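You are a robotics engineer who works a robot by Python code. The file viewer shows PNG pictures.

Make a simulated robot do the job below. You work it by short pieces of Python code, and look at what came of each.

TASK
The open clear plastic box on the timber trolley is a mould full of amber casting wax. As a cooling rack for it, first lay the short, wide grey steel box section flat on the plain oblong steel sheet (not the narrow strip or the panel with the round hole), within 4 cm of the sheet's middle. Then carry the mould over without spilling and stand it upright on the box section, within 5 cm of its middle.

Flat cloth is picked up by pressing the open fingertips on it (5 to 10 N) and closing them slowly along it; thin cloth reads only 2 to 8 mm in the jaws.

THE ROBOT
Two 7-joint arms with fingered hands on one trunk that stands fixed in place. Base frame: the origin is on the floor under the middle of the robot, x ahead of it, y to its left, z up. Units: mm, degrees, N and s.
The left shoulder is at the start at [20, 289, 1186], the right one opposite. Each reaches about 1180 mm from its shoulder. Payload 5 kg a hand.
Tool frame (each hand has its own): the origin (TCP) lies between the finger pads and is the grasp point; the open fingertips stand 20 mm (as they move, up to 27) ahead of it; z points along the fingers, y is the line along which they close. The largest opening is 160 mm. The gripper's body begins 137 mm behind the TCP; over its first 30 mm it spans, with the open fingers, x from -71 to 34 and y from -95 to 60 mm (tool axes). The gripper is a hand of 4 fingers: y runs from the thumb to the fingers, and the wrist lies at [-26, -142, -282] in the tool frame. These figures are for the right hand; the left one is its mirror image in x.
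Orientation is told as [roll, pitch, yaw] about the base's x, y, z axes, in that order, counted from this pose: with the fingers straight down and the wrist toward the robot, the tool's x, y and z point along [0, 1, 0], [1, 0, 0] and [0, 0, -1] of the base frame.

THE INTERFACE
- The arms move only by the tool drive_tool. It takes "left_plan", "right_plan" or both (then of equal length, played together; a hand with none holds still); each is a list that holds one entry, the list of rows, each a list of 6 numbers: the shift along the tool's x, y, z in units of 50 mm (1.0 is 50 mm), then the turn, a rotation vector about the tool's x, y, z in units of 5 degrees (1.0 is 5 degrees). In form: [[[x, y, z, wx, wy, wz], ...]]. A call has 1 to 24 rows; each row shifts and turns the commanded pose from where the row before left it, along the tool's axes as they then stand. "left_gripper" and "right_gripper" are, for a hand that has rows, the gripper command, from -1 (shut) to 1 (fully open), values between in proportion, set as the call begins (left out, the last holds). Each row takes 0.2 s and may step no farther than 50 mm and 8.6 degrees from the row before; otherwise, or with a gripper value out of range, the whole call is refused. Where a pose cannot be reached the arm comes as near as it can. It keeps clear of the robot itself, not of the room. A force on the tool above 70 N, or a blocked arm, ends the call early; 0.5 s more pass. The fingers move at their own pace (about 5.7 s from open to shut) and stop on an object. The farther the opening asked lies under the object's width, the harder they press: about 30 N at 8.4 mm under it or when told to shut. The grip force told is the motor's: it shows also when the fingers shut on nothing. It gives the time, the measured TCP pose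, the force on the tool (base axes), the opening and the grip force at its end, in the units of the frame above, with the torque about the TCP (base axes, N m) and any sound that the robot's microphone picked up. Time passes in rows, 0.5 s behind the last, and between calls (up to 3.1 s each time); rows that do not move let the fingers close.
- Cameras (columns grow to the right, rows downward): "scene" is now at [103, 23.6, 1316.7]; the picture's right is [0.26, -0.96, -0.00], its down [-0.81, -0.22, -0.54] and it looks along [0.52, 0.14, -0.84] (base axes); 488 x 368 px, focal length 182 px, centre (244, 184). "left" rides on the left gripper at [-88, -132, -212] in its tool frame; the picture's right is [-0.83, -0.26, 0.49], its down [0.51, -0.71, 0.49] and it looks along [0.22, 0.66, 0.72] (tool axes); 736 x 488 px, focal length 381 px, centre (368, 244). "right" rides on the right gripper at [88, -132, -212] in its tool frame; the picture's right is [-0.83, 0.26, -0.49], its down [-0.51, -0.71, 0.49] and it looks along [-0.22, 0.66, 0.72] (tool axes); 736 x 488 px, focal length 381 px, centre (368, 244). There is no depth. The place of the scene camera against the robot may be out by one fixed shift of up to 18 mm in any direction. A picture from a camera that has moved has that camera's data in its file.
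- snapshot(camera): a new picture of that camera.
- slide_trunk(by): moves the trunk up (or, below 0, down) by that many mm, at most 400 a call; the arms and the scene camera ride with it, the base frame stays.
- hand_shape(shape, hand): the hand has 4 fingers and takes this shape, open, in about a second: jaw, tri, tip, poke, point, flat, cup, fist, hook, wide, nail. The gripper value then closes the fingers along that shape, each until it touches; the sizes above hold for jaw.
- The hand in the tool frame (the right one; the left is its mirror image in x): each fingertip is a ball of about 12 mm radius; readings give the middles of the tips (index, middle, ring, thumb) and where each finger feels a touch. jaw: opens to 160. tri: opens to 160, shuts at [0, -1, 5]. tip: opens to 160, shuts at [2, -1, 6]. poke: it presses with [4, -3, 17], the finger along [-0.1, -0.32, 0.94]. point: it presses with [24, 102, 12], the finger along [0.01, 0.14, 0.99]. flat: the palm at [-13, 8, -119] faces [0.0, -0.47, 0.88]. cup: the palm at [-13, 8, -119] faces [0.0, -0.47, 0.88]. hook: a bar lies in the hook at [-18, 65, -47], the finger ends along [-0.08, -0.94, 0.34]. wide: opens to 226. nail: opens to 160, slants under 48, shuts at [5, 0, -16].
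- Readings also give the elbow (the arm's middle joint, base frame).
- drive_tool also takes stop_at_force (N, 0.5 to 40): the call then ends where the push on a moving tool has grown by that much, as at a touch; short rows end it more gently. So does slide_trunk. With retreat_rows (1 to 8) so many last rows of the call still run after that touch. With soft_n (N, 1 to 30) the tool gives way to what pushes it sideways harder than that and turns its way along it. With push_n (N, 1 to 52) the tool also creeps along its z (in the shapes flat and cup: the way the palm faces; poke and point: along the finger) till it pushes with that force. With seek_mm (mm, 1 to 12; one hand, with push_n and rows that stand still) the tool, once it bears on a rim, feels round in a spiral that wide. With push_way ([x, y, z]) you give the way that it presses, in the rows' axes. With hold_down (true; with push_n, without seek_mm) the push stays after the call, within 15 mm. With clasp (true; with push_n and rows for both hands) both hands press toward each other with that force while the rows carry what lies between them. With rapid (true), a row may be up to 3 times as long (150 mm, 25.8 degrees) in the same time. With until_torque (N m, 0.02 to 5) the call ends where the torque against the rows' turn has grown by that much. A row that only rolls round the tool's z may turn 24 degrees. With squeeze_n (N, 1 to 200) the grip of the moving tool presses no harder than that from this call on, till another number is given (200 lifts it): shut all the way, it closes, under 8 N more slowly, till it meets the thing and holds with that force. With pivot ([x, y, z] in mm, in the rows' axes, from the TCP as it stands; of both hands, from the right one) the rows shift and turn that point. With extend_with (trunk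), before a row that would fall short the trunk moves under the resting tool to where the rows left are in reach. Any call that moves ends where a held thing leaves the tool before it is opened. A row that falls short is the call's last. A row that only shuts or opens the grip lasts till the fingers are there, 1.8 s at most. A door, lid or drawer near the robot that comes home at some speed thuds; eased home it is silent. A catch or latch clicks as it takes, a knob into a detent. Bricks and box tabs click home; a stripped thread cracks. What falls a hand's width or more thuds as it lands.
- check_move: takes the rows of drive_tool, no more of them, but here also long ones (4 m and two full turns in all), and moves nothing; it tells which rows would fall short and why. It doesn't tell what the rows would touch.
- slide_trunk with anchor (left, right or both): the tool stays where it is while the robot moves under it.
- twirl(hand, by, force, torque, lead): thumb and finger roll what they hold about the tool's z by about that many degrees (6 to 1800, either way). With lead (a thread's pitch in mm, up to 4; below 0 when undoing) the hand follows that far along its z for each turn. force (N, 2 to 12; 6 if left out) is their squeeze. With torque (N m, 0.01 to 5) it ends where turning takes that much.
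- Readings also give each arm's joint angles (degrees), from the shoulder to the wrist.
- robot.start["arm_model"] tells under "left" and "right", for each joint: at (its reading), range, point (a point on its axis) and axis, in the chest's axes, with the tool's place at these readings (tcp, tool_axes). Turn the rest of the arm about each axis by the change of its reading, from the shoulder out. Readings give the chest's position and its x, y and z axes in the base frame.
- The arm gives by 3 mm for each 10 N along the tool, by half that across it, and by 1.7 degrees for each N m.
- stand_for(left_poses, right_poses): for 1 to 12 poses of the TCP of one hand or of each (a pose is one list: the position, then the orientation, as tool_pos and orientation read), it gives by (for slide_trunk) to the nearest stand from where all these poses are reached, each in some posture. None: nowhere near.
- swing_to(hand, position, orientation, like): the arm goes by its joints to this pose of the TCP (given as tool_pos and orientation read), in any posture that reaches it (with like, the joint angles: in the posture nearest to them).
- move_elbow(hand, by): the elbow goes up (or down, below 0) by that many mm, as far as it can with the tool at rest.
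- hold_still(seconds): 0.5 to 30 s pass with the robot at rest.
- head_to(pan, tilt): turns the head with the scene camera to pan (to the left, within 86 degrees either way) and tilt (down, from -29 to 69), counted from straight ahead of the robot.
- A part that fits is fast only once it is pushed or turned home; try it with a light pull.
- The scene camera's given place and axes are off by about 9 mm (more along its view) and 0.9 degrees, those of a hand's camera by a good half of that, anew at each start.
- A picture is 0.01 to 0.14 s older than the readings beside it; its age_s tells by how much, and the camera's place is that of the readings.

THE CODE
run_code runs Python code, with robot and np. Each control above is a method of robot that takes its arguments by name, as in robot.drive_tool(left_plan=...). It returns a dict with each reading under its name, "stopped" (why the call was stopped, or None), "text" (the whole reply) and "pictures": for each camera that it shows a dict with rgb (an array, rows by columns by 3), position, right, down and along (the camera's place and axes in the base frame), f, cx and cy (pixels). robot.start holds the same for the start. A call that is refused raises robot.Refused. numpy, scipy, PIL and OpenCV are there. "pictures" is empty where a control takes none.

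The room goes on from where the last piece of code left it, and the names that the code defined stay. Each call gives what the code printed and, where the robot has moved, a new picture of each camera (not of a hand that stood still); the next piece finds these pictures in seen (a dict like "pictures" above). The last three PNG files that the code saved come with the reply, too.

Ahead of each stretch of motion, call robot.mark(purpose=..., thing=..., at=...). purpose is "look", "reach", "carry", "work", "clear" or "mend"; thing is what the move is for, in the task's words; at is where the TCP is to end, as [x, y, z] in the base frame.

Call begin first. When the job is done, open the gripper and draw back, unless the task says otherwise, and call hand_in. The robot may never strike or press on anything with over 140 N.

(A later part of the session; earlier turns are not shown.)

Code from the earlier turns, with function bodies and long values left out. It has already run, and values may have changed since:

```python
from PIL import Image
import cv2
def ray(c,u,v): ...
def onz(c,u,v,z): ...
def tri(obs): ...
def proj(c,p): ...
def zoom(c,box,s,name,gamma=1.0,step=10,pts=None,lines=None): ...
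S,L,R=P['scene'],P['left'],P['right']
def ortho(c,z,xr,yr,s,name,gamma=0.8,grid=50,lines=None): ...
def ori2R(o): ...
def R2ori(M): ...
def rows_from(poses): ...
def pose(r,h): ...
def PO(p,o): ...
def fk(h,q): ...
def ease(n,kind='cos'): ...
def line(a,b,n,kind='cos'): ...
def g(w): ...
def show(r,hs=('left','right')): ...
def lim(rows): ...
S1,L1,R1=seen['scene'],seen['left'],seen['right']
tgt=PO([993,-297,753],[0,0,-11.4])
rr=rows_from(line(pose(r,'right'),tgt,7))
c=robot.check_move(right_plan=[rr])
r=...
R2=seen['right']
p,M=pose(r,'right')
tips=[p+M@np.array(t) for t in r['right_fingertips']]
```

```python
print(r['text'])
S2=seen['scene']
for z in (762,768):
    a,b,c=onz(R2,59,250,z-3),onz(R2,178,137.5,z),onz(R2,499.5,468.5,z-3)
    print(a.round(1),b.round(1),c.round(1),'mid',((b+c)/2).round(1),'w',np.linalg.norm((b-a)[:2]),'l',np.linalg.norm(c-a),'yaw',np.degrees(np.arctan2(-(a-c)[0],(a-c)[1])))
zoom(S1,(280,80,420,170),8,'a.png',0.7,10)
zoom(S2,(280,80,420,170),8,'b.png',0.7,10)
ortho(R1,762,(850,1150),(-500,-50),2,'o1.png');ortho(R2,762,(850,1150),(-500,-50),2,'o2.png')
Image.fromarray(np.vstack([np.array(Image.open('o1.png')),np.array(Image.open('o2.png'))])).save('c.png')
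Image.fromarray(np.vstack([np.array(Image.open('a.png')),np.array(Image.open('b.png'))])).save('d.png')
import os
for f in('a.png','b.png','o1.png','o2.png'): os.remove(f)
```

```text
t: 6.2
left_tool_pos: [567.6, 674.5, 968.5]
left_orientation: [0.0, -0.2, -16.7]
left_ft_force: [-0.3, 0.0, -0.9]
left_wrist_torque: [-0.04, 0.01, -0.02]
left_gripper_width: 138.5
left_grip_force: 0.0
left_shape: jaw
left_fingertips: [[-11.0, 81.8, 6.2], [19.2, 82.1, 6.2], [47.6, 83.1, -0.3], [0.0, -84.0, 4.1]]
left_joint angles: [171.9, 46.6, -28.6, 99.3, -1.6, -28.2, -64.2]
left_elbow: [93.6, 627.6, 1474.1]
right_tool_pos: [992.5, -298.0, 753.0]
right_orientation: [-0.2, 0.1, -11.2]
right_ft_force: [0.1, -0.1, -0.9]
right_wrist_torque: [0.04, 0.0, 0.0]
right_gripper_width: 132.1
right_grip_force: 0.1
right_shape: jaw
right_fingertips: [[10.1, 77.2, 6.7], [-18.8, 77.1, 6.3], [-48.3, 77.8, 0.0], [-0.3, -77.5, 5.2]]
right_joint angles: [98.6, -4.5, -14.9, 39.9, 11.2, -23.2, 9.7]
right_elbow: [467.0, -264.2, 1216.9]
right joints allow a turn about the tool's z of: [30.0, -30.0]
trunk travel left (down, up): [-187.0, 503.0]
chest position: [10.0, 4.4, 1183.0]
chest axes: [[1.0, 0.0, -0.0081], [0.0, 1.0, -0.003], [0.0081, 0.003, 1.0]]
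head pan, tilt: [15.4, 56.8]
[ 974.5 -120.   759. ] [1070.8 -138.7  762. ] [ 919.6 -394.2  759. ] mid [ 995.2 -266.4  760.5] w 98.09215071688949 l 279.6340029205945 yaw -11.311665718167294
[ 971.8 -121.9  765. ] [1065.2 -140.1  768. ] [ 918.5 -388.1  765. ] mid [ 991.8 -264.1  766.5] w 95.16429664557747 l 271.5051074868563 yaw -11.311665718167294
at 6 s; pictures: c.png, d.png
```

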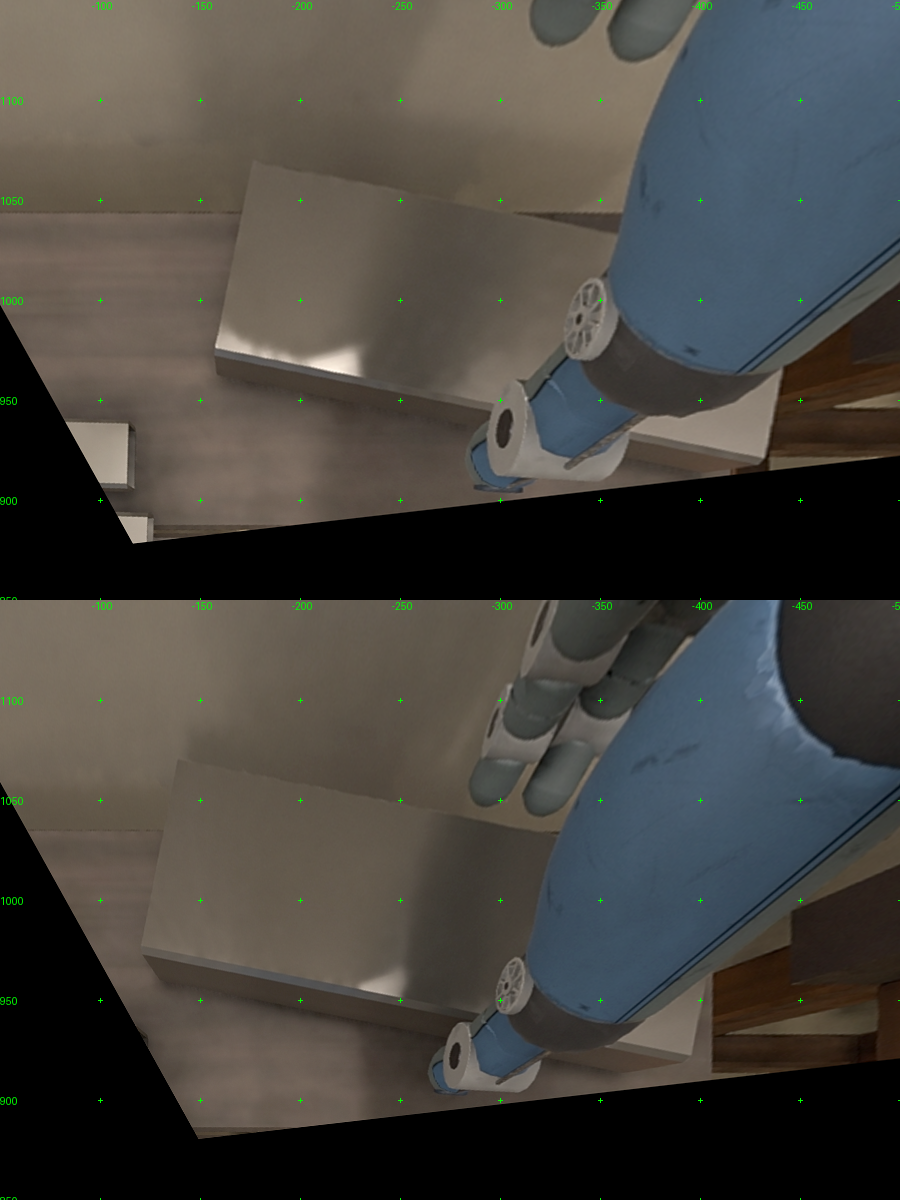

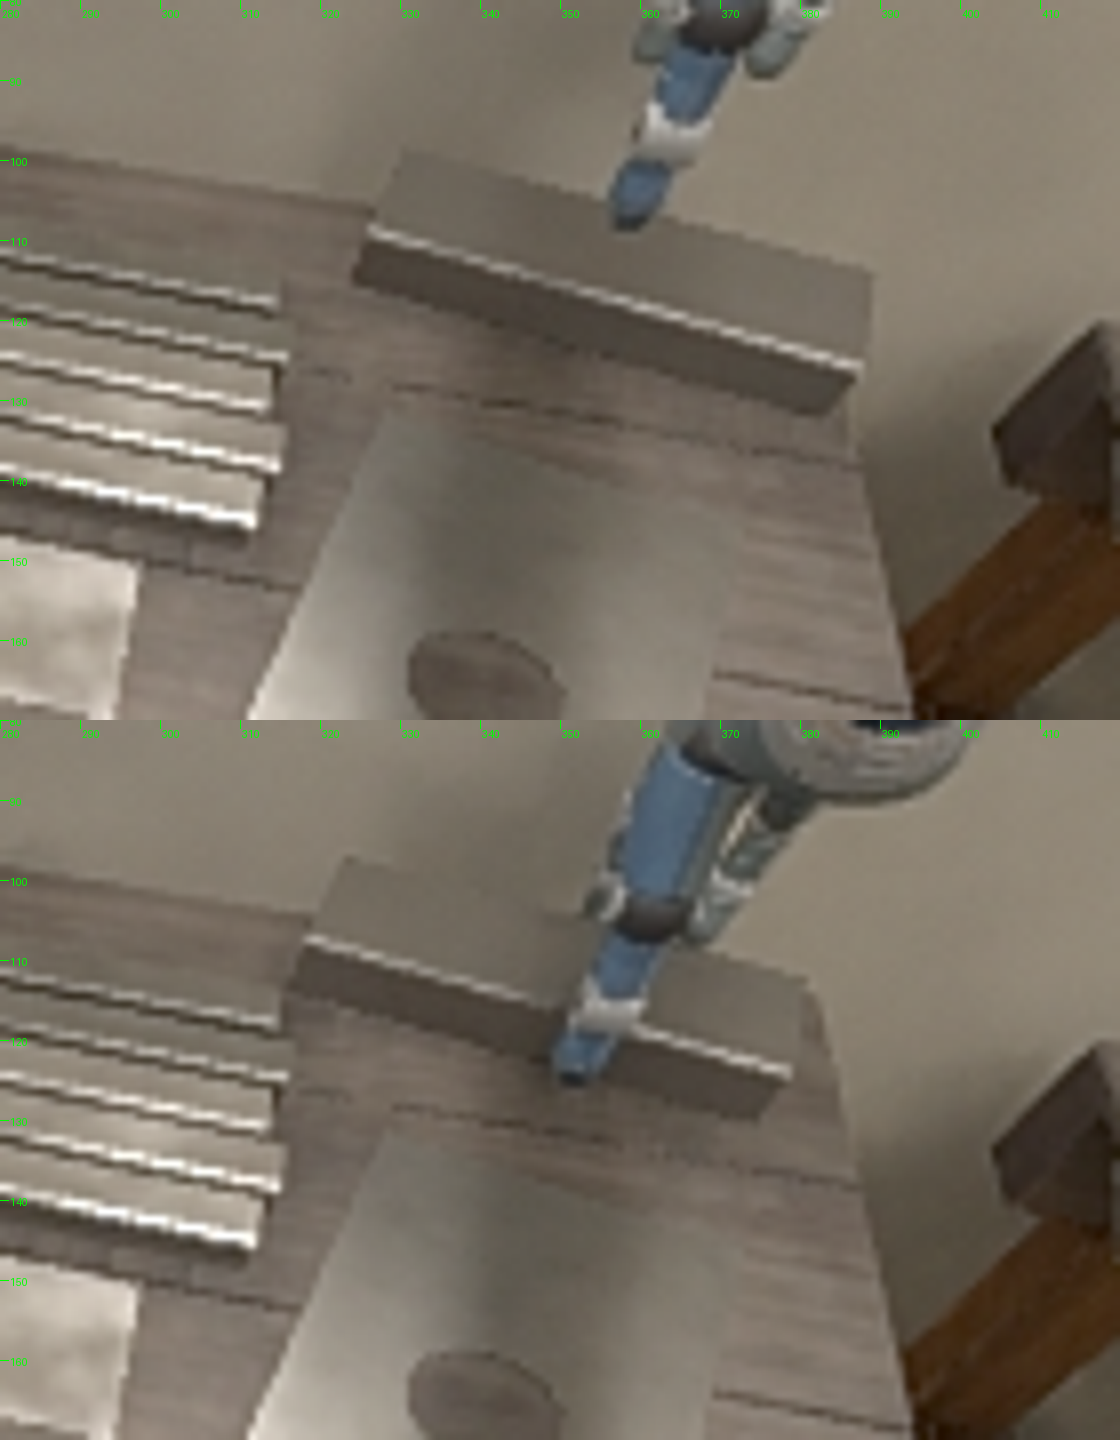

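```python
s=robot.snapshot(camera='right')['pictures']['right']
d=np.abs(cv2.GaussianBlur(s['rgb'].astype(float),(0,0),2)-cv2.GaussianBlur(R2['rgb'].astype(float),(0,0),2)).max();print('diff',d)
if d<10:
    tgt=PO([995,-262,752],[0,0,-11.3])
    rr=rows_from(line(pose(r,'right'),tgt,4))
    robot.mark(purpose='reach',thing='short, wide grey steel box section',at=[995,-262,752])
    r=robot.drive_tool(right_plan=[rr],right_gripper=g(120));show(r,('right',))
    R3=r['pictures']['right']
    ortho(R3,762,(850,1150),(-500,-50),2,'a.png',lines=[[(974.5,-120),(1070.8,-138.7),(1016,-413),(919.6,-394.2),(974.5,-120)]])
```

```text
diff 2.9223638238027263
t 7.4 stopped None
  right_tool_pos [994.9, -262.7, 752.7]
  right_orientation [-0.3, 0.0, -11.3]
  right_ft_force [0.3, -0.4, 0.4]
  right_wrist_torque [-0.05, 0.0, -0.02]
  right_gripper_width 120.5
  right_grip_force 0.0
  right_shape jaw
  right_fingertips [[9.9, 72.8, 6.6], [-18.2, 72.6, 6.2], [-47.8, 73.5, -0.8], [-0.2, -69.8, 4.8]]
  right_joint angles [97.6, -7.4, -17.0, 38.1, 11.0, -24.4, 13.6]
  right_elbow [465.1, -240.1, 1208.6]
  right joints allow a turn about the tool's z of [20.0, -30.0]
  chest position [10.0, 4.7, 1183.0]
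Traceback (most recent call last):
  File "code15", line 9, in <module>
    R3=r['pictures']['right']
       ~~~~~~~~~~~~~^^^^^^^^^
KeyError: 'right'
at 7 s; pictures: scene, right
```

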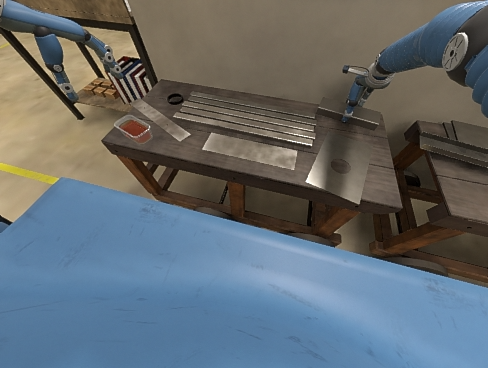

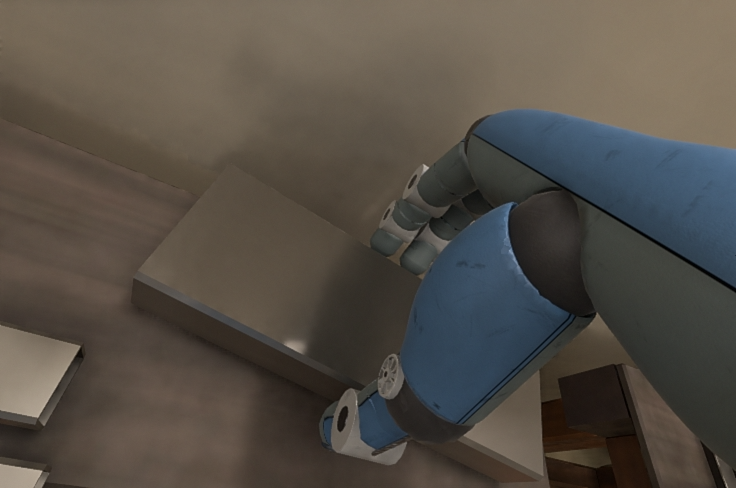

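```python
R3=seen['right']
a,b,c=onz(R3,133,277,759),onz(R3,230,163,762),onz(R3,542,482,759);mid=(b+c)/2;print(a,b,c,mid)
print('bar1 corner',tri([(R3,39,428),(R1,31,428)]))
if np.linalg.norm(mid[:2]-[995,-266])<6:
    robot.mark(purpose='reach',thing='short, wide grey steel box section',at=[995,-262,752])
    r=robot.drive_tool(right_plan=[[[0]*6]],right_gripper=-1);show(r,('right',))
```

```text
[ 976.27895885 -118.47645893  759.        ] [1071.82259213 -137.66566084  762.        ] [ 921.24409828 -395.55277881  759.        ] [ 996.53334521 -266.60921983  760.5       ]
bar1 corner (array([ 903.9, -118.5,  782.3]), [0.8, 0.8])
t 10.1 stopped None
  right_tool_pos [994.7, -261.2, 752.0]
  right_orientation [0.0, -0.2, -11.0]
  right_ft_force [4.1, 0.6, -3.2]
  right_mean force [0.55, -0.04, -0.3]
  right_wrist_torque [-0.02, -0.13, 0.15]
  right_gripper_width 92.2
  right_grip_force 30.1
  right_shape jaw
  right_fingertips [[9.7, 58.0, 7.3], [-19.2, 59.2, 6.0], [-47.0, 58.9, 1.2], [1.5, -61.3, 5.1]]
  right_touch [[11.0, 48.9, 7.0], [-19.1, 48.5, 6.1], [-48.4, 48.0, 0.4], [0.8, -50.5, 5.2]]
  right_joint angles [98.2, -7.4, -16.3, 39.5, 11.1, -23.4, 12.8]
  right_elbow [463.2, -241.1, 1213.7]
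  right joints allow a turn about the tool's z of [20.0, -30.0]
  chest position [9.2, 3.0, 1184.1]
at 10 s; pictures: scene, right
```

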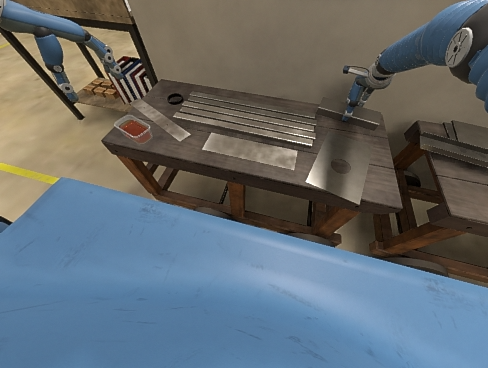

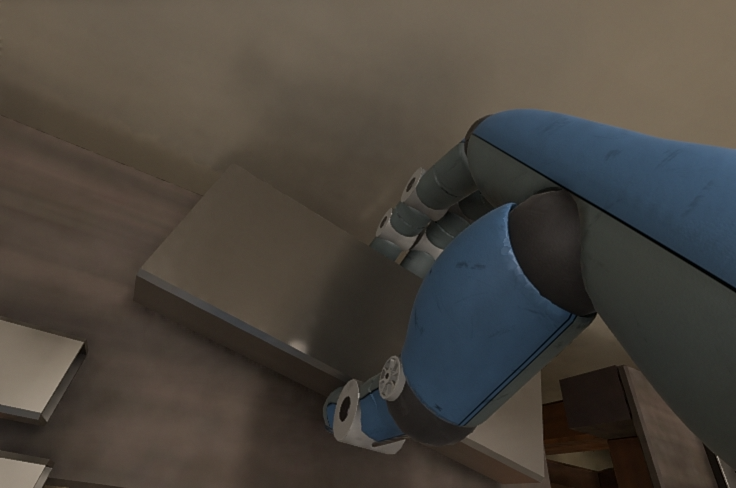

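```python
R4=seen['right'];grasp_r=r
tgt=PO([988,-259,812],[0,0,-11])
rr=rows_from(line(pose(r,'right'),tgt,6))
robot.mark(purpose='carry',thing='short, wide grey steel box section',at=[988,-259,812])
r=robot.drive_tool(right_plan=[rr]);show(r,('right',))
```

```text
t 11.9 stopped None
  right_tool_pos [987.2, -260.2, 812.9]
  right_orientation [0.3, 0.3, -11.6]
  right_ft_force [0.5, -0.3, -16.6]
  right_wrist_torque [0.07, -0.01, 0.02]
  right_gripper_width 92.2
  right_grip_force 29.5
  right_shape jaw
  right_fingertips [[9.7, 58.0, 7.3], [-19.2, 59.2, 6.0], [-47.0, 58.9, 1.2], [1.5, -61.3, 5.1]]
  right_touch [[10.4, 49.1, 6.8], [-19.9, 48.9, 6.1], [-47.8, 49.4, 0.9], [0.7, -51.1, 5.6]]
  right_joint angles [106.0, -8.1, -14.8, 46.8, 11.3, -24.1, 11.9]
  right_elbow [455.0, -235.0, 1276.1]
  right joints allow a turn about the tool's z of [30.0, -40.0]
  chest position [10.5, 2.8, 1183.4]
at 12 s; pictures: scene, right
```

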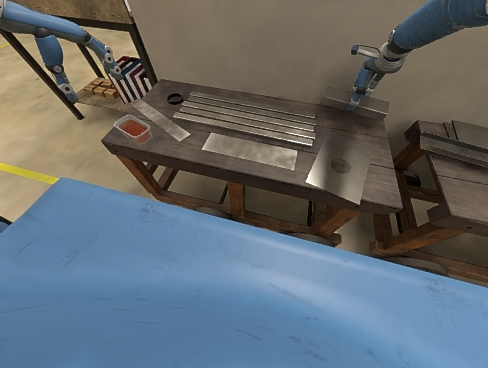

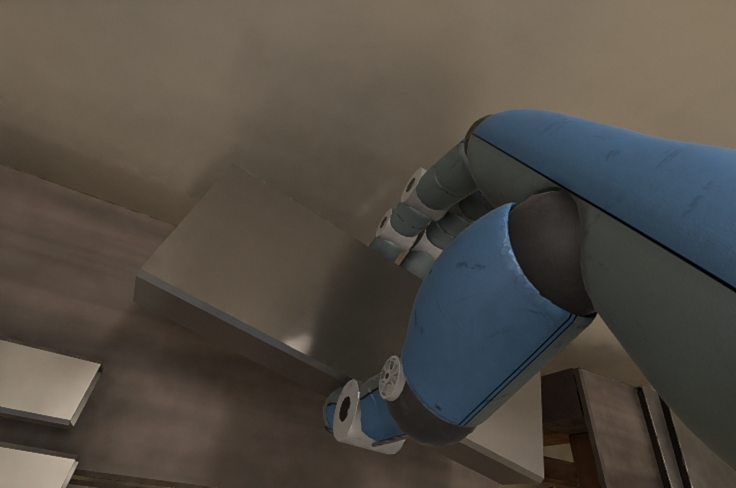

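```python
tgt=PO([637,150,795],[0,0,-1.0])
ps=line(pose(r,'right'),tgt,20);s=ease(20)
ps=[(p+np.array([0,0,22*np.sin(np.pi*x)]),M) for (p,M),x in zip(ps,s)]
rr=rows_from(ps);print(lim(rr))
c=robot.check_move(right_plan=[rr]);print(c['text'])
if c['text'].startswith('every row'):
    robot.mark(purpose='carry',thing='short, wide grey steel box section',at=[637,150,795])
    r=robot.drive_tool(right_plan=[rr]);show(r,('right',))
```

```text
(np.float64(42.2371862840255), np.float64(0.8298259934107151))
every row is in reach
right fingertips at the last pose, as now bent (base frame): [[695.0, 159.0, 788.0], [696.0, 130.0, 789.0], [695.0, 101.0, 794.0], [576.0, 152.0, 790.0]]
t 16.8 stopped None
  right_tool_pos [637.3, 150.5, 795.0]
  right_orientation [-0.5, 0.2, -1.1]
  right_ft_force [0.0, -0.1, -16.7]
  right_wrist_torque [0.05, 0.01, 0.01]
  right_gripper_width 92.1
  right_grip_force 30.1
  right_shape jaw
  right_fingertips [[9.7, 58.0, 7.3], [-19.4, 58.1, 6.7], [-48.3, 58.6, 0.8], [1.5, -61.3, 5.1]]
  right_touch [[9.5, 48.7, 7.0], [-19.5, 49.5, 5.7], [-47.4, 48.7, 1.0], [0.4, -51.5, 4.8]]
  right_joint angles [121.8, -16.3, 42.0, 95.2, -102.1, -45.6, 119.4]
  right_elbow [393.5, -142.9, 1388.4]
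  right joints allow a turn about the tool's z of [80.0, -150.0]
  chest position [8.8, 6.6, 1185.8]
at 17 s; pictures: scene, right, left
```

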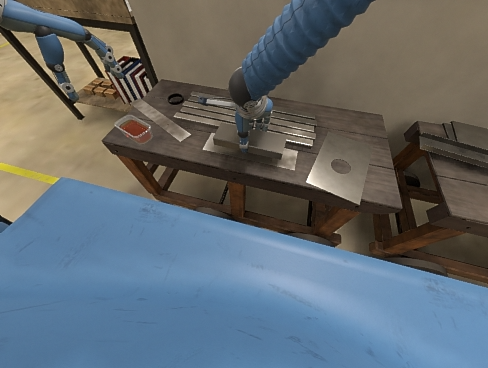

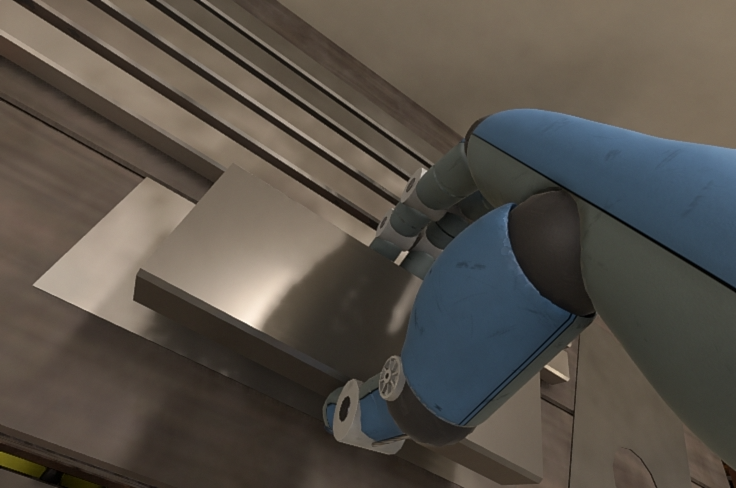

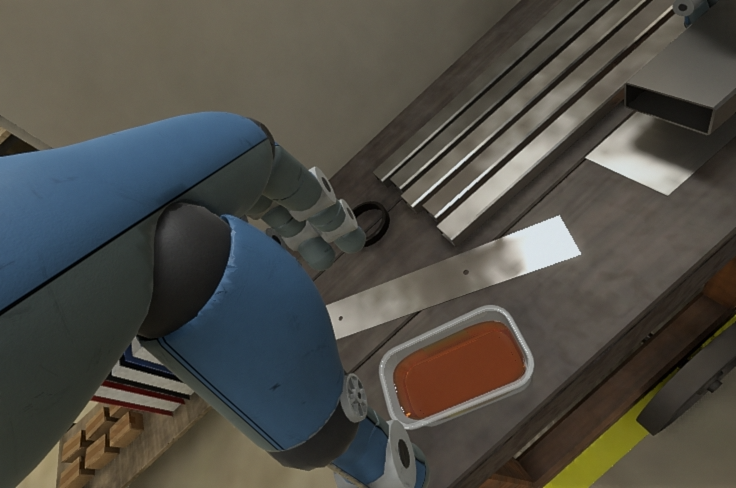

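```python
R5,L5,S5=seen['right'],seen['left'],seen['scene']
print('sheet FL',onz(R5,146,177,728),tri([(R5,146,177),(L5,586,157.5)]),'NL',onz(R5,33,285,728),tri([(R5,33,285),(L5,668,195)]))
zb=795-752
a,b,c=onz(R5,136,275,759+zb),onz(R5,233,163,762+zb),onz(R5,541,483,759+zb);print(a,b,c,(b+c)/2)
p,M=pose(r,'right');tips=[p+M@np.array(t) for t in r['right_fingertips']];print(np.round(tips))
ortho(R5,728,(520,850),(-150,450),2,'a.png',lines=[[a,b,b+c-a,c,a]])
ortho(R5,747,(520,850),(-150,450),2,'b.png',lines=[[a,b,b+c-a,c,a]])
```

```text
sheet FL [698.79639455 342.78807532 728.        ] (array([696.6, 343.3, 725.2]), [3.4, 3.4]) NL [590.11941551 343.77397508 728.        ] (array([588. , 345.3, 721.9]), [3.8, 3.8])
[592.93038675 286.28893523 802.        ] [689.74313329 283.38480907 805.        ] [586.37936766   3.23789063 802.        ] [638.06125047 143.31134985 803.5       ]
[[695. 159. 787.]
 [695. 130. 788.]
 [695. 101. 794.]
 [576. 153. 790.]]
at 17 s; pictures: a.png, b.png
```

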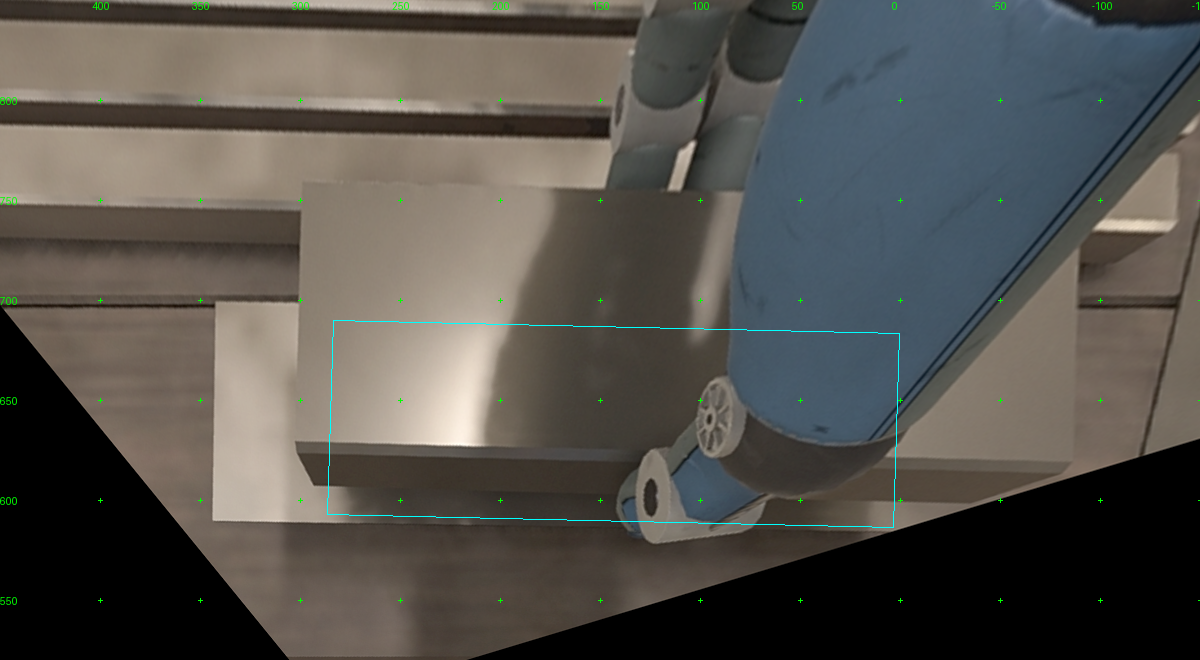

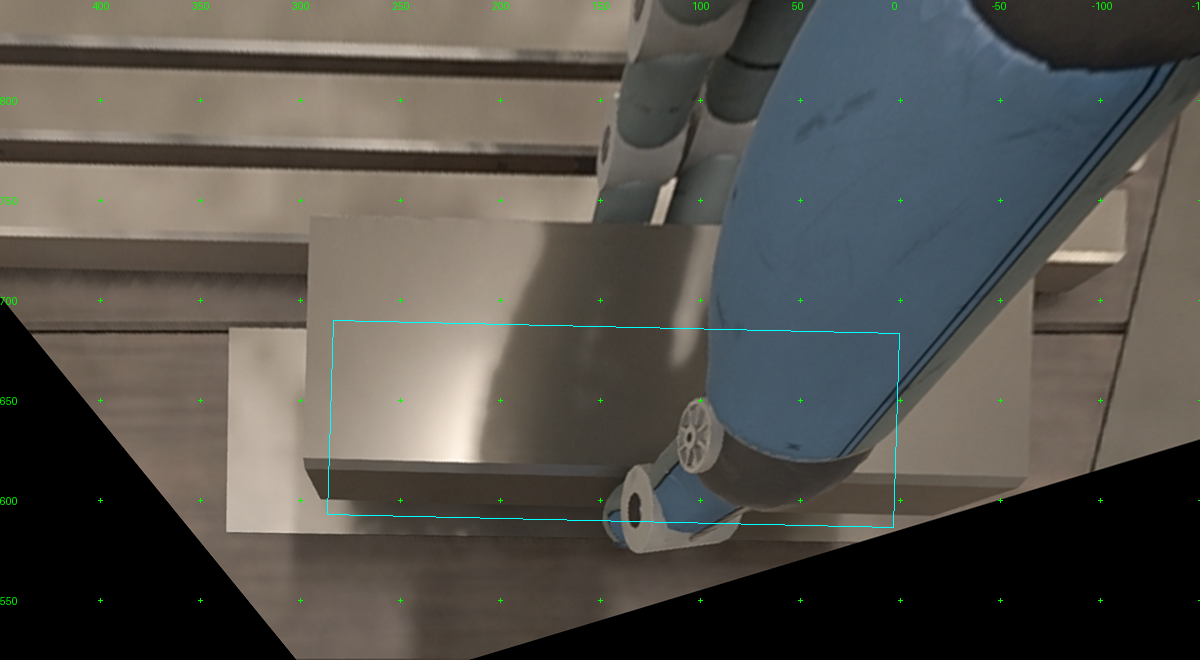

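```python
a0=pose(r,'right');a1=PO([638.5,151,762],[0,-0.1,-0.8]);a2=PO([638.5,151,746],[0,-0.1,-0.8])
rr=rows_from(line(a0,a1,7,'lin')+line(a1,a2,8,'lin')[1:])
robot.mark(purpose='carry',thing='short, wide grey steel box section',at=[638.5,151,753])
r=robot.drive_tool(right_plan=[rr],stop_at_force=12);show(r,('right',))
```

```text
t 20.4 stopped stopped in row 15 (right hand): the force on the tool changed by as much as was asked; the commanded pose now lies on the row's line, as far along as the tool got
  right_tool_pos [637.7, 152.1, 754.7]
  right_orientation [0.2, -0.2, -0.7]
  right_ft_force [0.4, 0.5, -14.4]
  right_wrist_torque [0.01, -0.08, -0.01]
  right_gripper_width 92.1
  right_grip_force 29.8
  right_shape jaw
  right_fingertips [[9.7, 58.0, 7.3], [-18.9, 58.2, 6.7], [-48.3, 58.6, 0.8], [1.5, -61.3, 5.1]]
  right_touch [[9.2, 48.6, 6.9], [-19.1, 48.9, 6.2], [-48.0, 49.0, 0.8], [1.5, -50.7, 5.8]]
  right_joint angles [114.0, -13.3, 44.4, 94.1, -111.0, -50.3, 121.3]
  right_elbow [424.2, -162.2, 1334.7]
  right joints allow a turn about the tool's z of [80.0, -140.0]
  chest position [10.1, 5.8, 1183.4]
  stopped in row 15 (right hand) the force on the tool changed by as much as was asked; the commanded pose now lies on the row's line, as far along as the tool got
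at 20 s; pictures: scene, right
```

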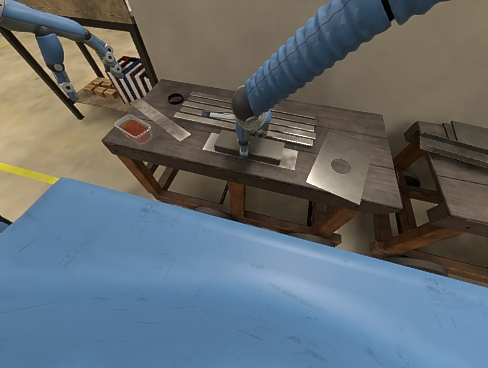

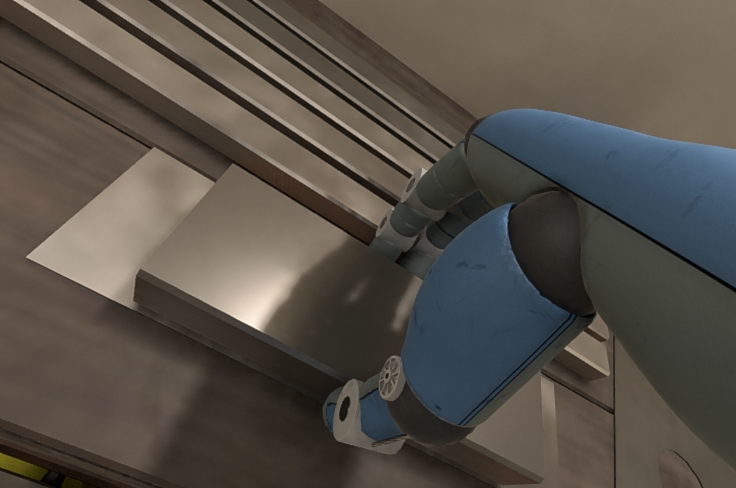

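```python
r=robot.drive_tool(right_plan=[[[0,0,0.03,0,0,0],[0,0,0.03,0,0,0]]]);print(r['right_tool_pos'],r['right_ft_force'],r['right_wrist_torque'])
if r['right_ft_force'][2]>-11:
    robot.mark(purpose='clear',thing='short, wide grey steel box section',at=r['right_tool_pos'])
    r=robot.drive_tool(right_plan=[[[0]*6]],right_gripper=g(114));show(r,('right',))
```

```text
[637.6, 152.3, 754.6] [-0.1, 0.1, -11.3] [-0.05, 0.0, 0.03]
at 21 s; pictures: scene
```

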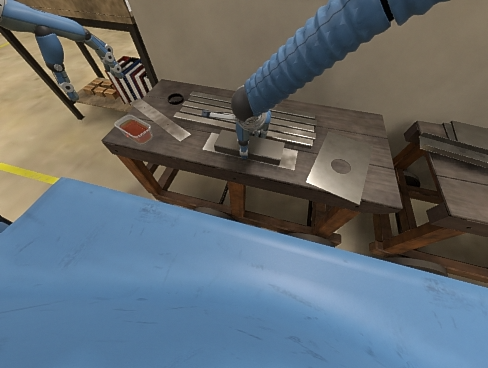

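```python
robot.mark(purpose='clear',thing='short, wide grey steel box section',at=r['right_tool_pos'])
r=robot.drive_tool(right_plan=[[[0]*6]],right_gripper=g(114));show(r)
```

```text
t 23.4 stopped None
  left_tool_pos [566.8, 674.1, 970.3]
  left_orientation [0.0, -0.4, -16.7]
  left_ft_force [-0.5, 0.2, 0.1]
  left_mean force [0.0, 0.04, 0.06]
  left_wrist_torque [0.02, 0.02, -0.02]
  left_gripper_width 138.5
  left_grip_force 0.0
  left_shape jaw
  left_fingertips [[-11.0, 81.8, 6.2], [19.2, 82.1, 6.2], [47.6, 83.1, -0.3], [0.0, -84.0, 4.1]]
  left_joint angles [171.0, 45.5, -28.7, 99.4, 1.1, -28.0, -66.1]
  left_elbow [97.0, 620.1, 1478.0]
  right_tool_pos [637.6, 150.9, 754.4]
  right_orientation [0.3, -0.2, -0.7]
  right_ft_force [-0.9, 0.0, 0.8]
  right_mean force [0.04, -0.03, -3.81]
  right_wrist_torque [0.01, 0.0, 0.01]
  right_gripper_width 115.0
  right_grip_force 0.0
  right_shape jaw
  right_fingertips [[10.2, 69.0, 6.8], [-19.6, 69.5, 5.5], [-48.0, 70.2, 1.2], [0.7, -71.6, 4.6]]
  right_joint angles [113.9, -13.3, 44.3, 94.0, -110.9, -50.2, 121.4]
  right_elbow [423.9, -163.7, 1338.3]
  right joints allow a turn about the tool's z of [80.0, -140.0]
  chest position [8.1, 6.2, 1184.5]
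at 23 s; pictures: scene, right
```

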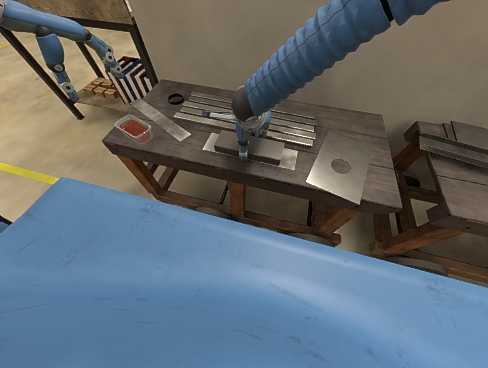

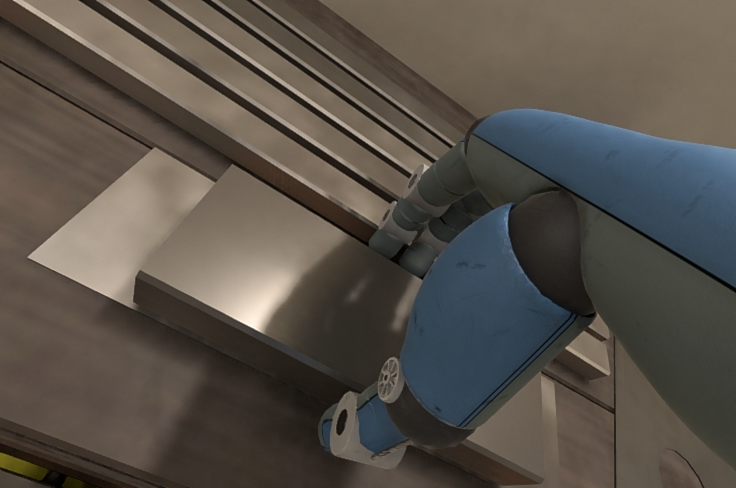

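```python
L6=robot.snapshot(camera='left')['pictures']['left'];S6=seen['scene'];R6=seen['right']
zoom(L6,(360,285,560,445),7,'a.png',0.8)
zoom(S6,(105,105,165,155),20,'b.png',0.8,5)
zoom(L6,(560,20,736,220),6,'c.png',0.8)
```

```text
at 23 s; pictures: a.png, b.png, c.png
```

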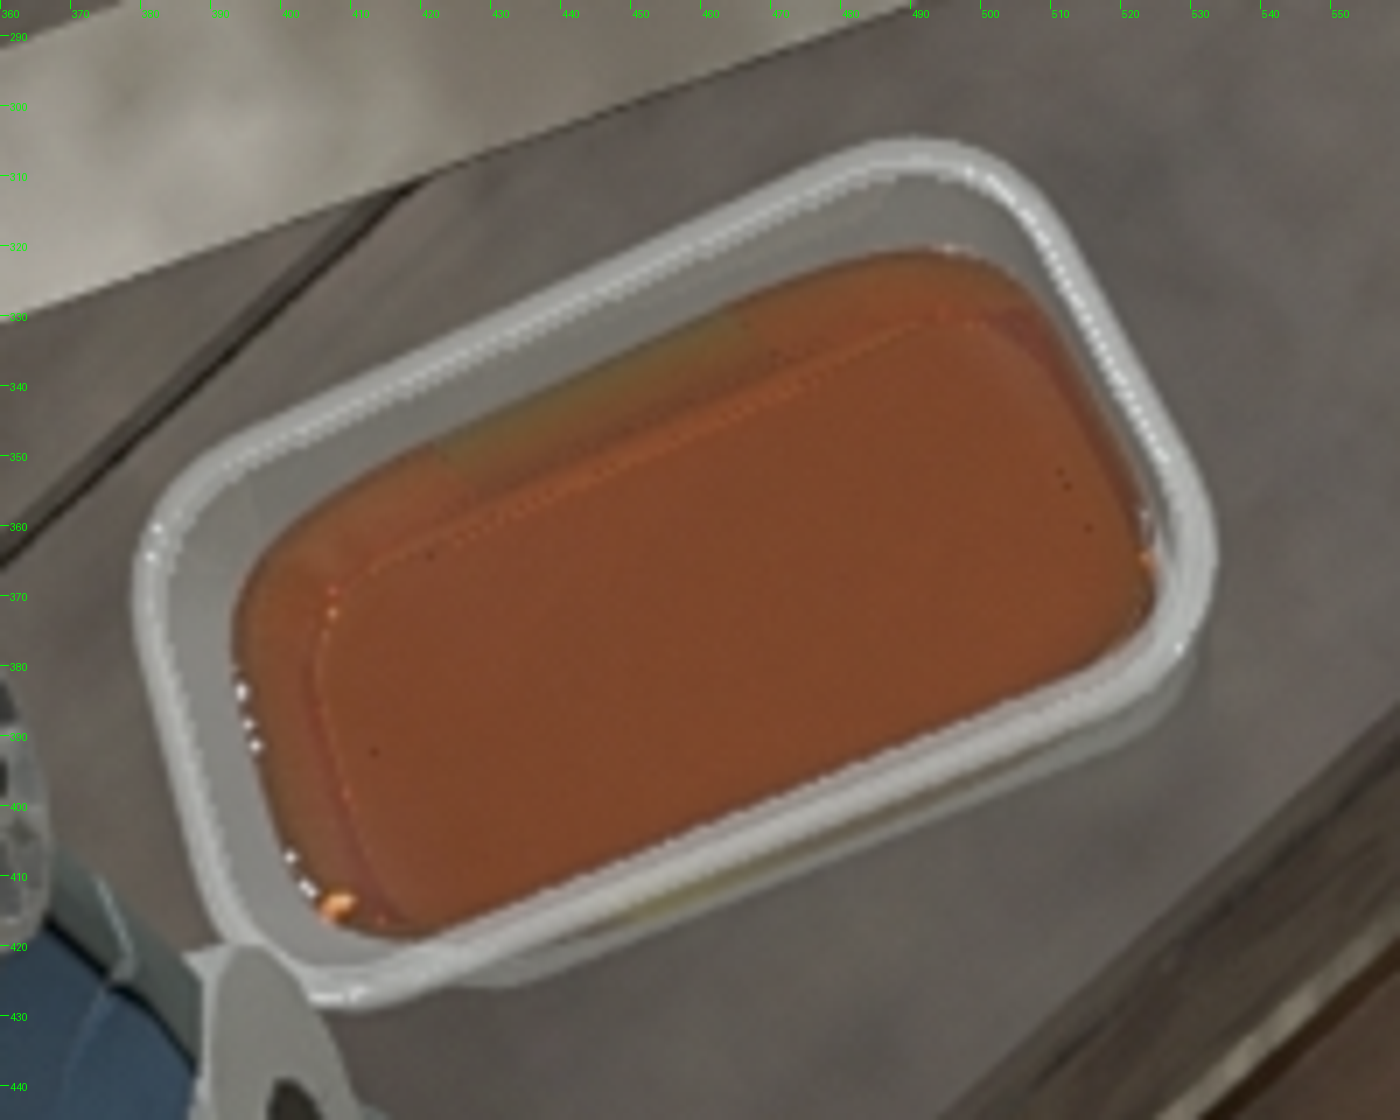

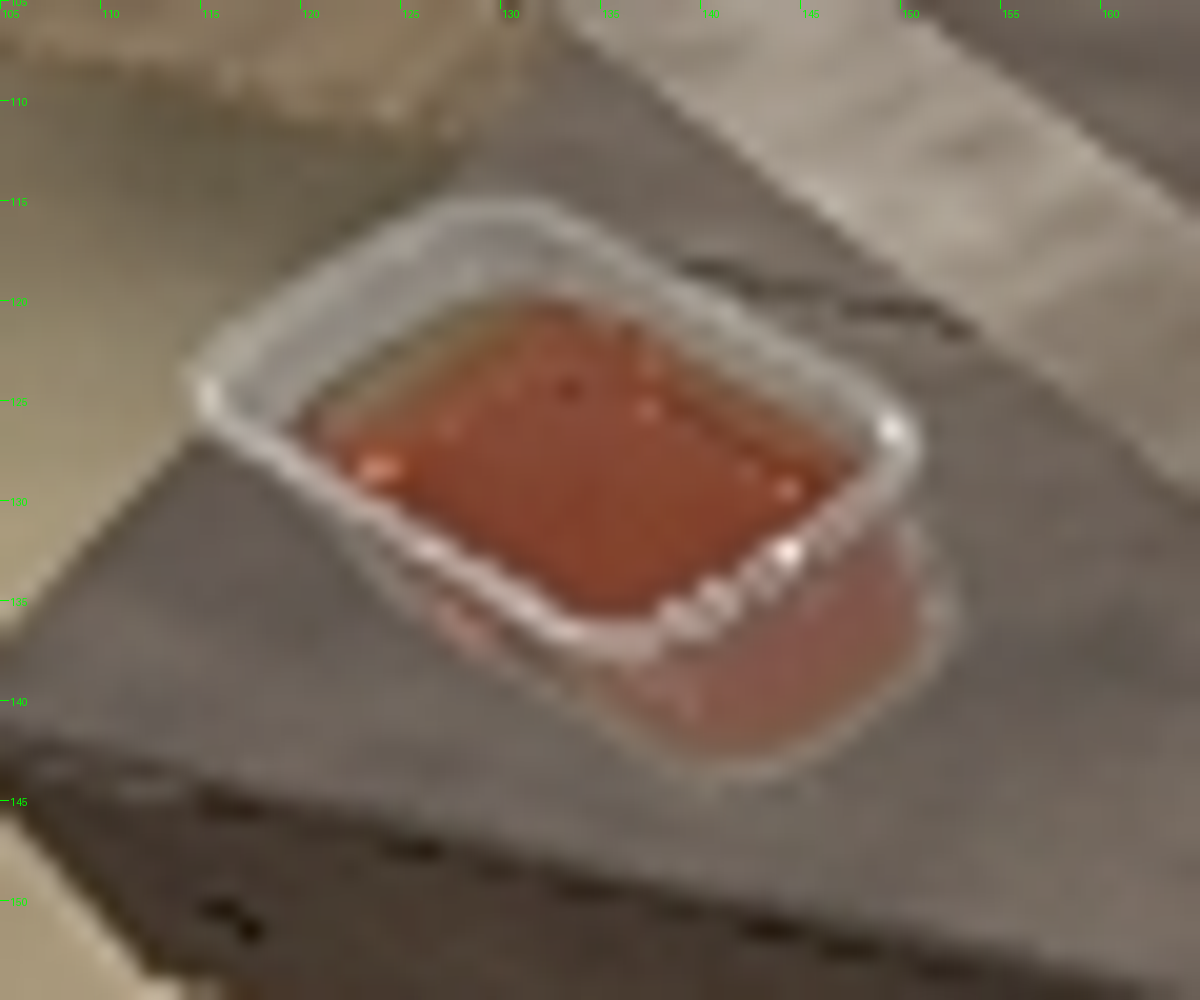

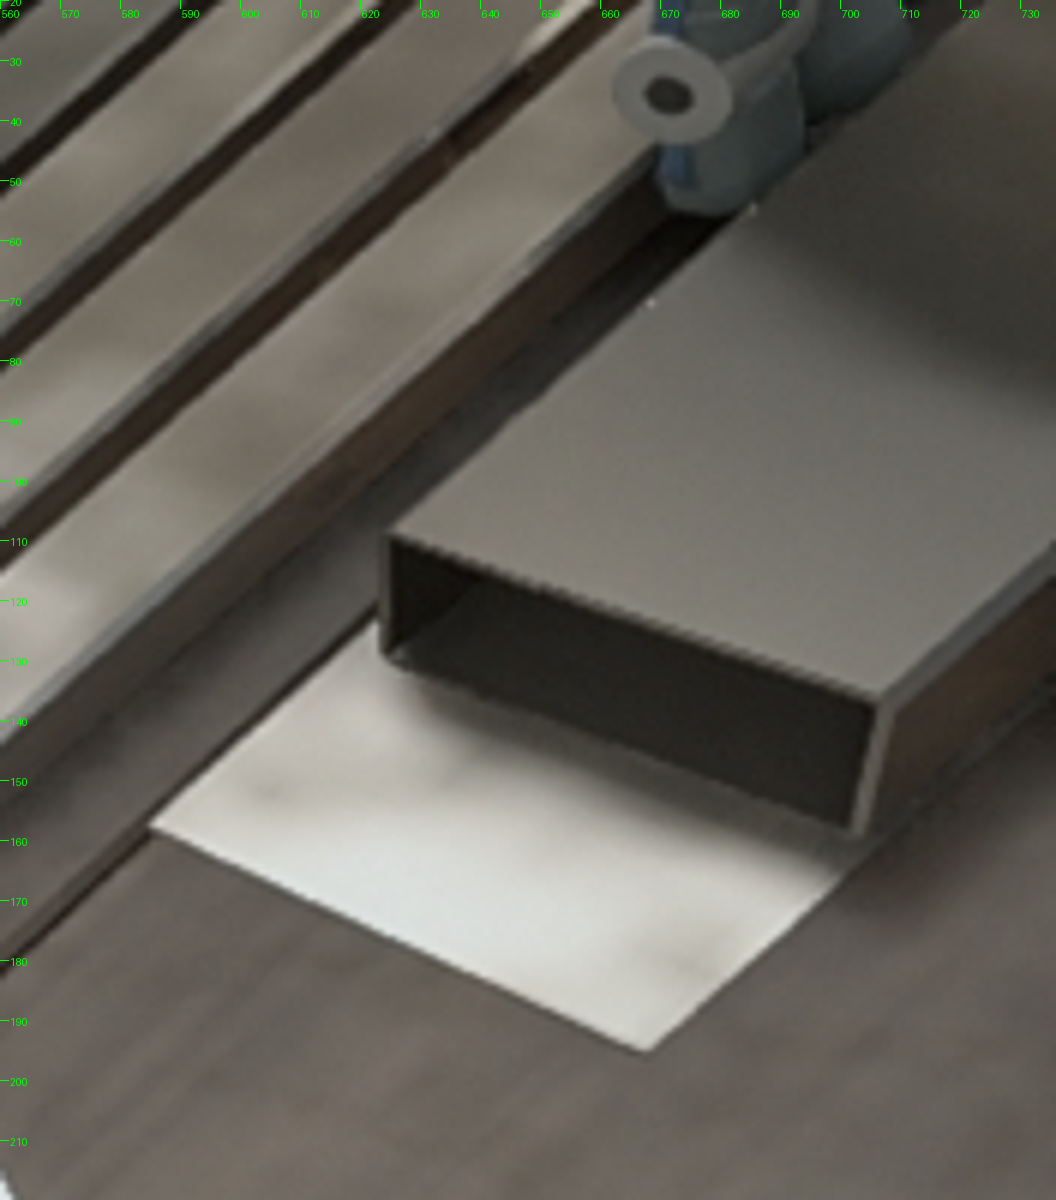

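```python
from scipy.optimize import least_squares
def sd(p,cx,cy,yaw,w,l,rad):
    c,s=np.cos(np.radians(yaw)),np.sin(np.radians(yaw));d=p[:,:2]-[cx,cy]
    q=np.abs(np.c_[d@[c,s],d@[-s,c]])-[w/2-rad,l/2-rad]
    return np.linalg.norm(np.maximum(q,0),axis=1)+np.minimum(q.max(1),0)-rad
def rrect(cx,cy,yaw,w,l,rad,z):
    out=[]
    for k,(sx,sy) in enumerate([(1,1),(-1,1),(-1,-1),(1,-1)]):
        for a in np.linspace(0,90,6)+90*k:
            out.append([sx*(w/2-rad)+rad*np.cos(np.radians(a)),sy*(l/2-rad)+rad*np.sin(np.radians(a))])
    out=np.array(out+out[:1]);c,s=np.cos(np.radians(yaw)),np.sin(np.radians(yaw))
    return np.c_[out@np.array([[c,s],[-s,c]])+[cx,cy],np.full(len(out),z)]
rimL=np.array([(133,590),(150,510),(230,437),(400,355),(600,259),(800,163),(915,136),(1000,155),(1060,222),(1130,355),(1200,485),(1217,560),(1195,650),(1130,706),(900,803),(700,885),(450,988),(360,1009),(200,915),(165,780),(140,670)])/7+[360,285]
rimS=np.array([(188,385),(230,328),(330,260),(430,205),(500,196),(570,212),(700,283),(850,368),(920,440),(890,497),(800,570),(700,638),(620,660),(540,640),(400,553),(260,468),(200,425)])/20+[105,105]
# scene offset from table features
fs=[((144.5,108.3),(340,317)),((167.4,125.3),(465,270.5)),((179.6,142),(581,253)),((190.3,134.6),(560,214))]
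off=np.mean([onz(L1,*b,728)-onz(S,*a,728) for a,b in fs],0);print([ (onz(L1,*b,728)-onz(S,*a,728)).round(1) for a,b in fs])
def res(x):
    a=np.array([onz(L6,*uv,x[6]) for uv in rimL]);b=np.array([onz(S6,*uv,x[6])+off for uv in rimS])
    return np.r_[sd(a,*x[:6]),0.4*sd(b,*x[:6])]
f=least_squares(res,[580,650,-17,95,155,20,795]);mx=f.x;print(mx.round(1),np.abs(f.fun).max())
waxL=np.array([(231,640),(260,560),(350,485),(440,438),(600,362),(800,272),(920,248),(1020,280),(1080,380),(250,790),(290,890),(390,938)])/7+[360,285]
for z in np.arange(mx[6]-35,mx[6]-5,5):
    a=np.array([onz(L6,*uv,z) for uv in waxL]);print(round(z),sd(a,*mx[:6]).round(1))
botL=np.array([(500,987),(700,915),(900,833),(1100,752),(1185,690)])/7+[360,285]
botS=np.array([(450,640),(600,735),(740,780),(850,735),(930,680),(960,610)])/20+[105,105]
print(sd(np.array([onz(L6,*uv,731) for uv in botL]),*mx[:6]).round(1),sd(np.array([onz(S6,*uv,731)+off for uv in botS]),*mx[:6]).round(1))
ln=[rrect(*mx),rrect(mx[0],mx[1],mx[2],mx[3]-20,mx[4]-20,18,730)]
zoom(L6,(360,285,560,445),6,'a.png',0.8,lines=ln)
zoom(S6,(105,105,165,155),16,'b.png',0.8,5,lines=[l-off for l in ln])
```

```text
[array([-11.4,  -5.4,   0. ]), array([-11.3,  -3. ,   0. ]), array([-12.9,  -0.9,   0. ]), array([-15.2,  -3.1,   0. ])]
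[586.7 664.4 -19.1  92.8 163.7  25.9 782.6] 1.6250016298445544
748 [ -2.2  -2.6  -0.8   0.1   0.4   0.   -4.7  -8.3  -9.7   0.2  -2.  -14.5]
753 [ -4.7  -5.4  -3.1  -2.2  -1.8  -2.2  -6.9  -9.   -9.5  -1.7  -4.  -14.9]
758 [ -7.1  -8.3  -5.3  -4.4  -4.1  -4.5  -8.9  -9.6  -9.3  -3.7  -5.9 -14.9]
763 [ -9.3 -11.1  -7.6  -6.7  -6.4  -6.8 -11.   -9.9  -9.1  -5.7  -7.8 -14.4]
768 [-11.4 -13.9  -9.8  -9.   -8.7  -9.  -13.   -9.9  -8.9  -7.6  -9.8 -13.5]
773 [-13.3 -16.6 -12.1 -11.2 -10.9 -11.3 -14.9  -9.7  -8.7  -9.6 -11.7 -12.3]
[-10.8  -9.6  -9.9  -9.9 -11.3] [ -6.   -6.  -13.4 -11.5 -10.6 -13.7]
at 23 s; pictures: a.png, b.png
```

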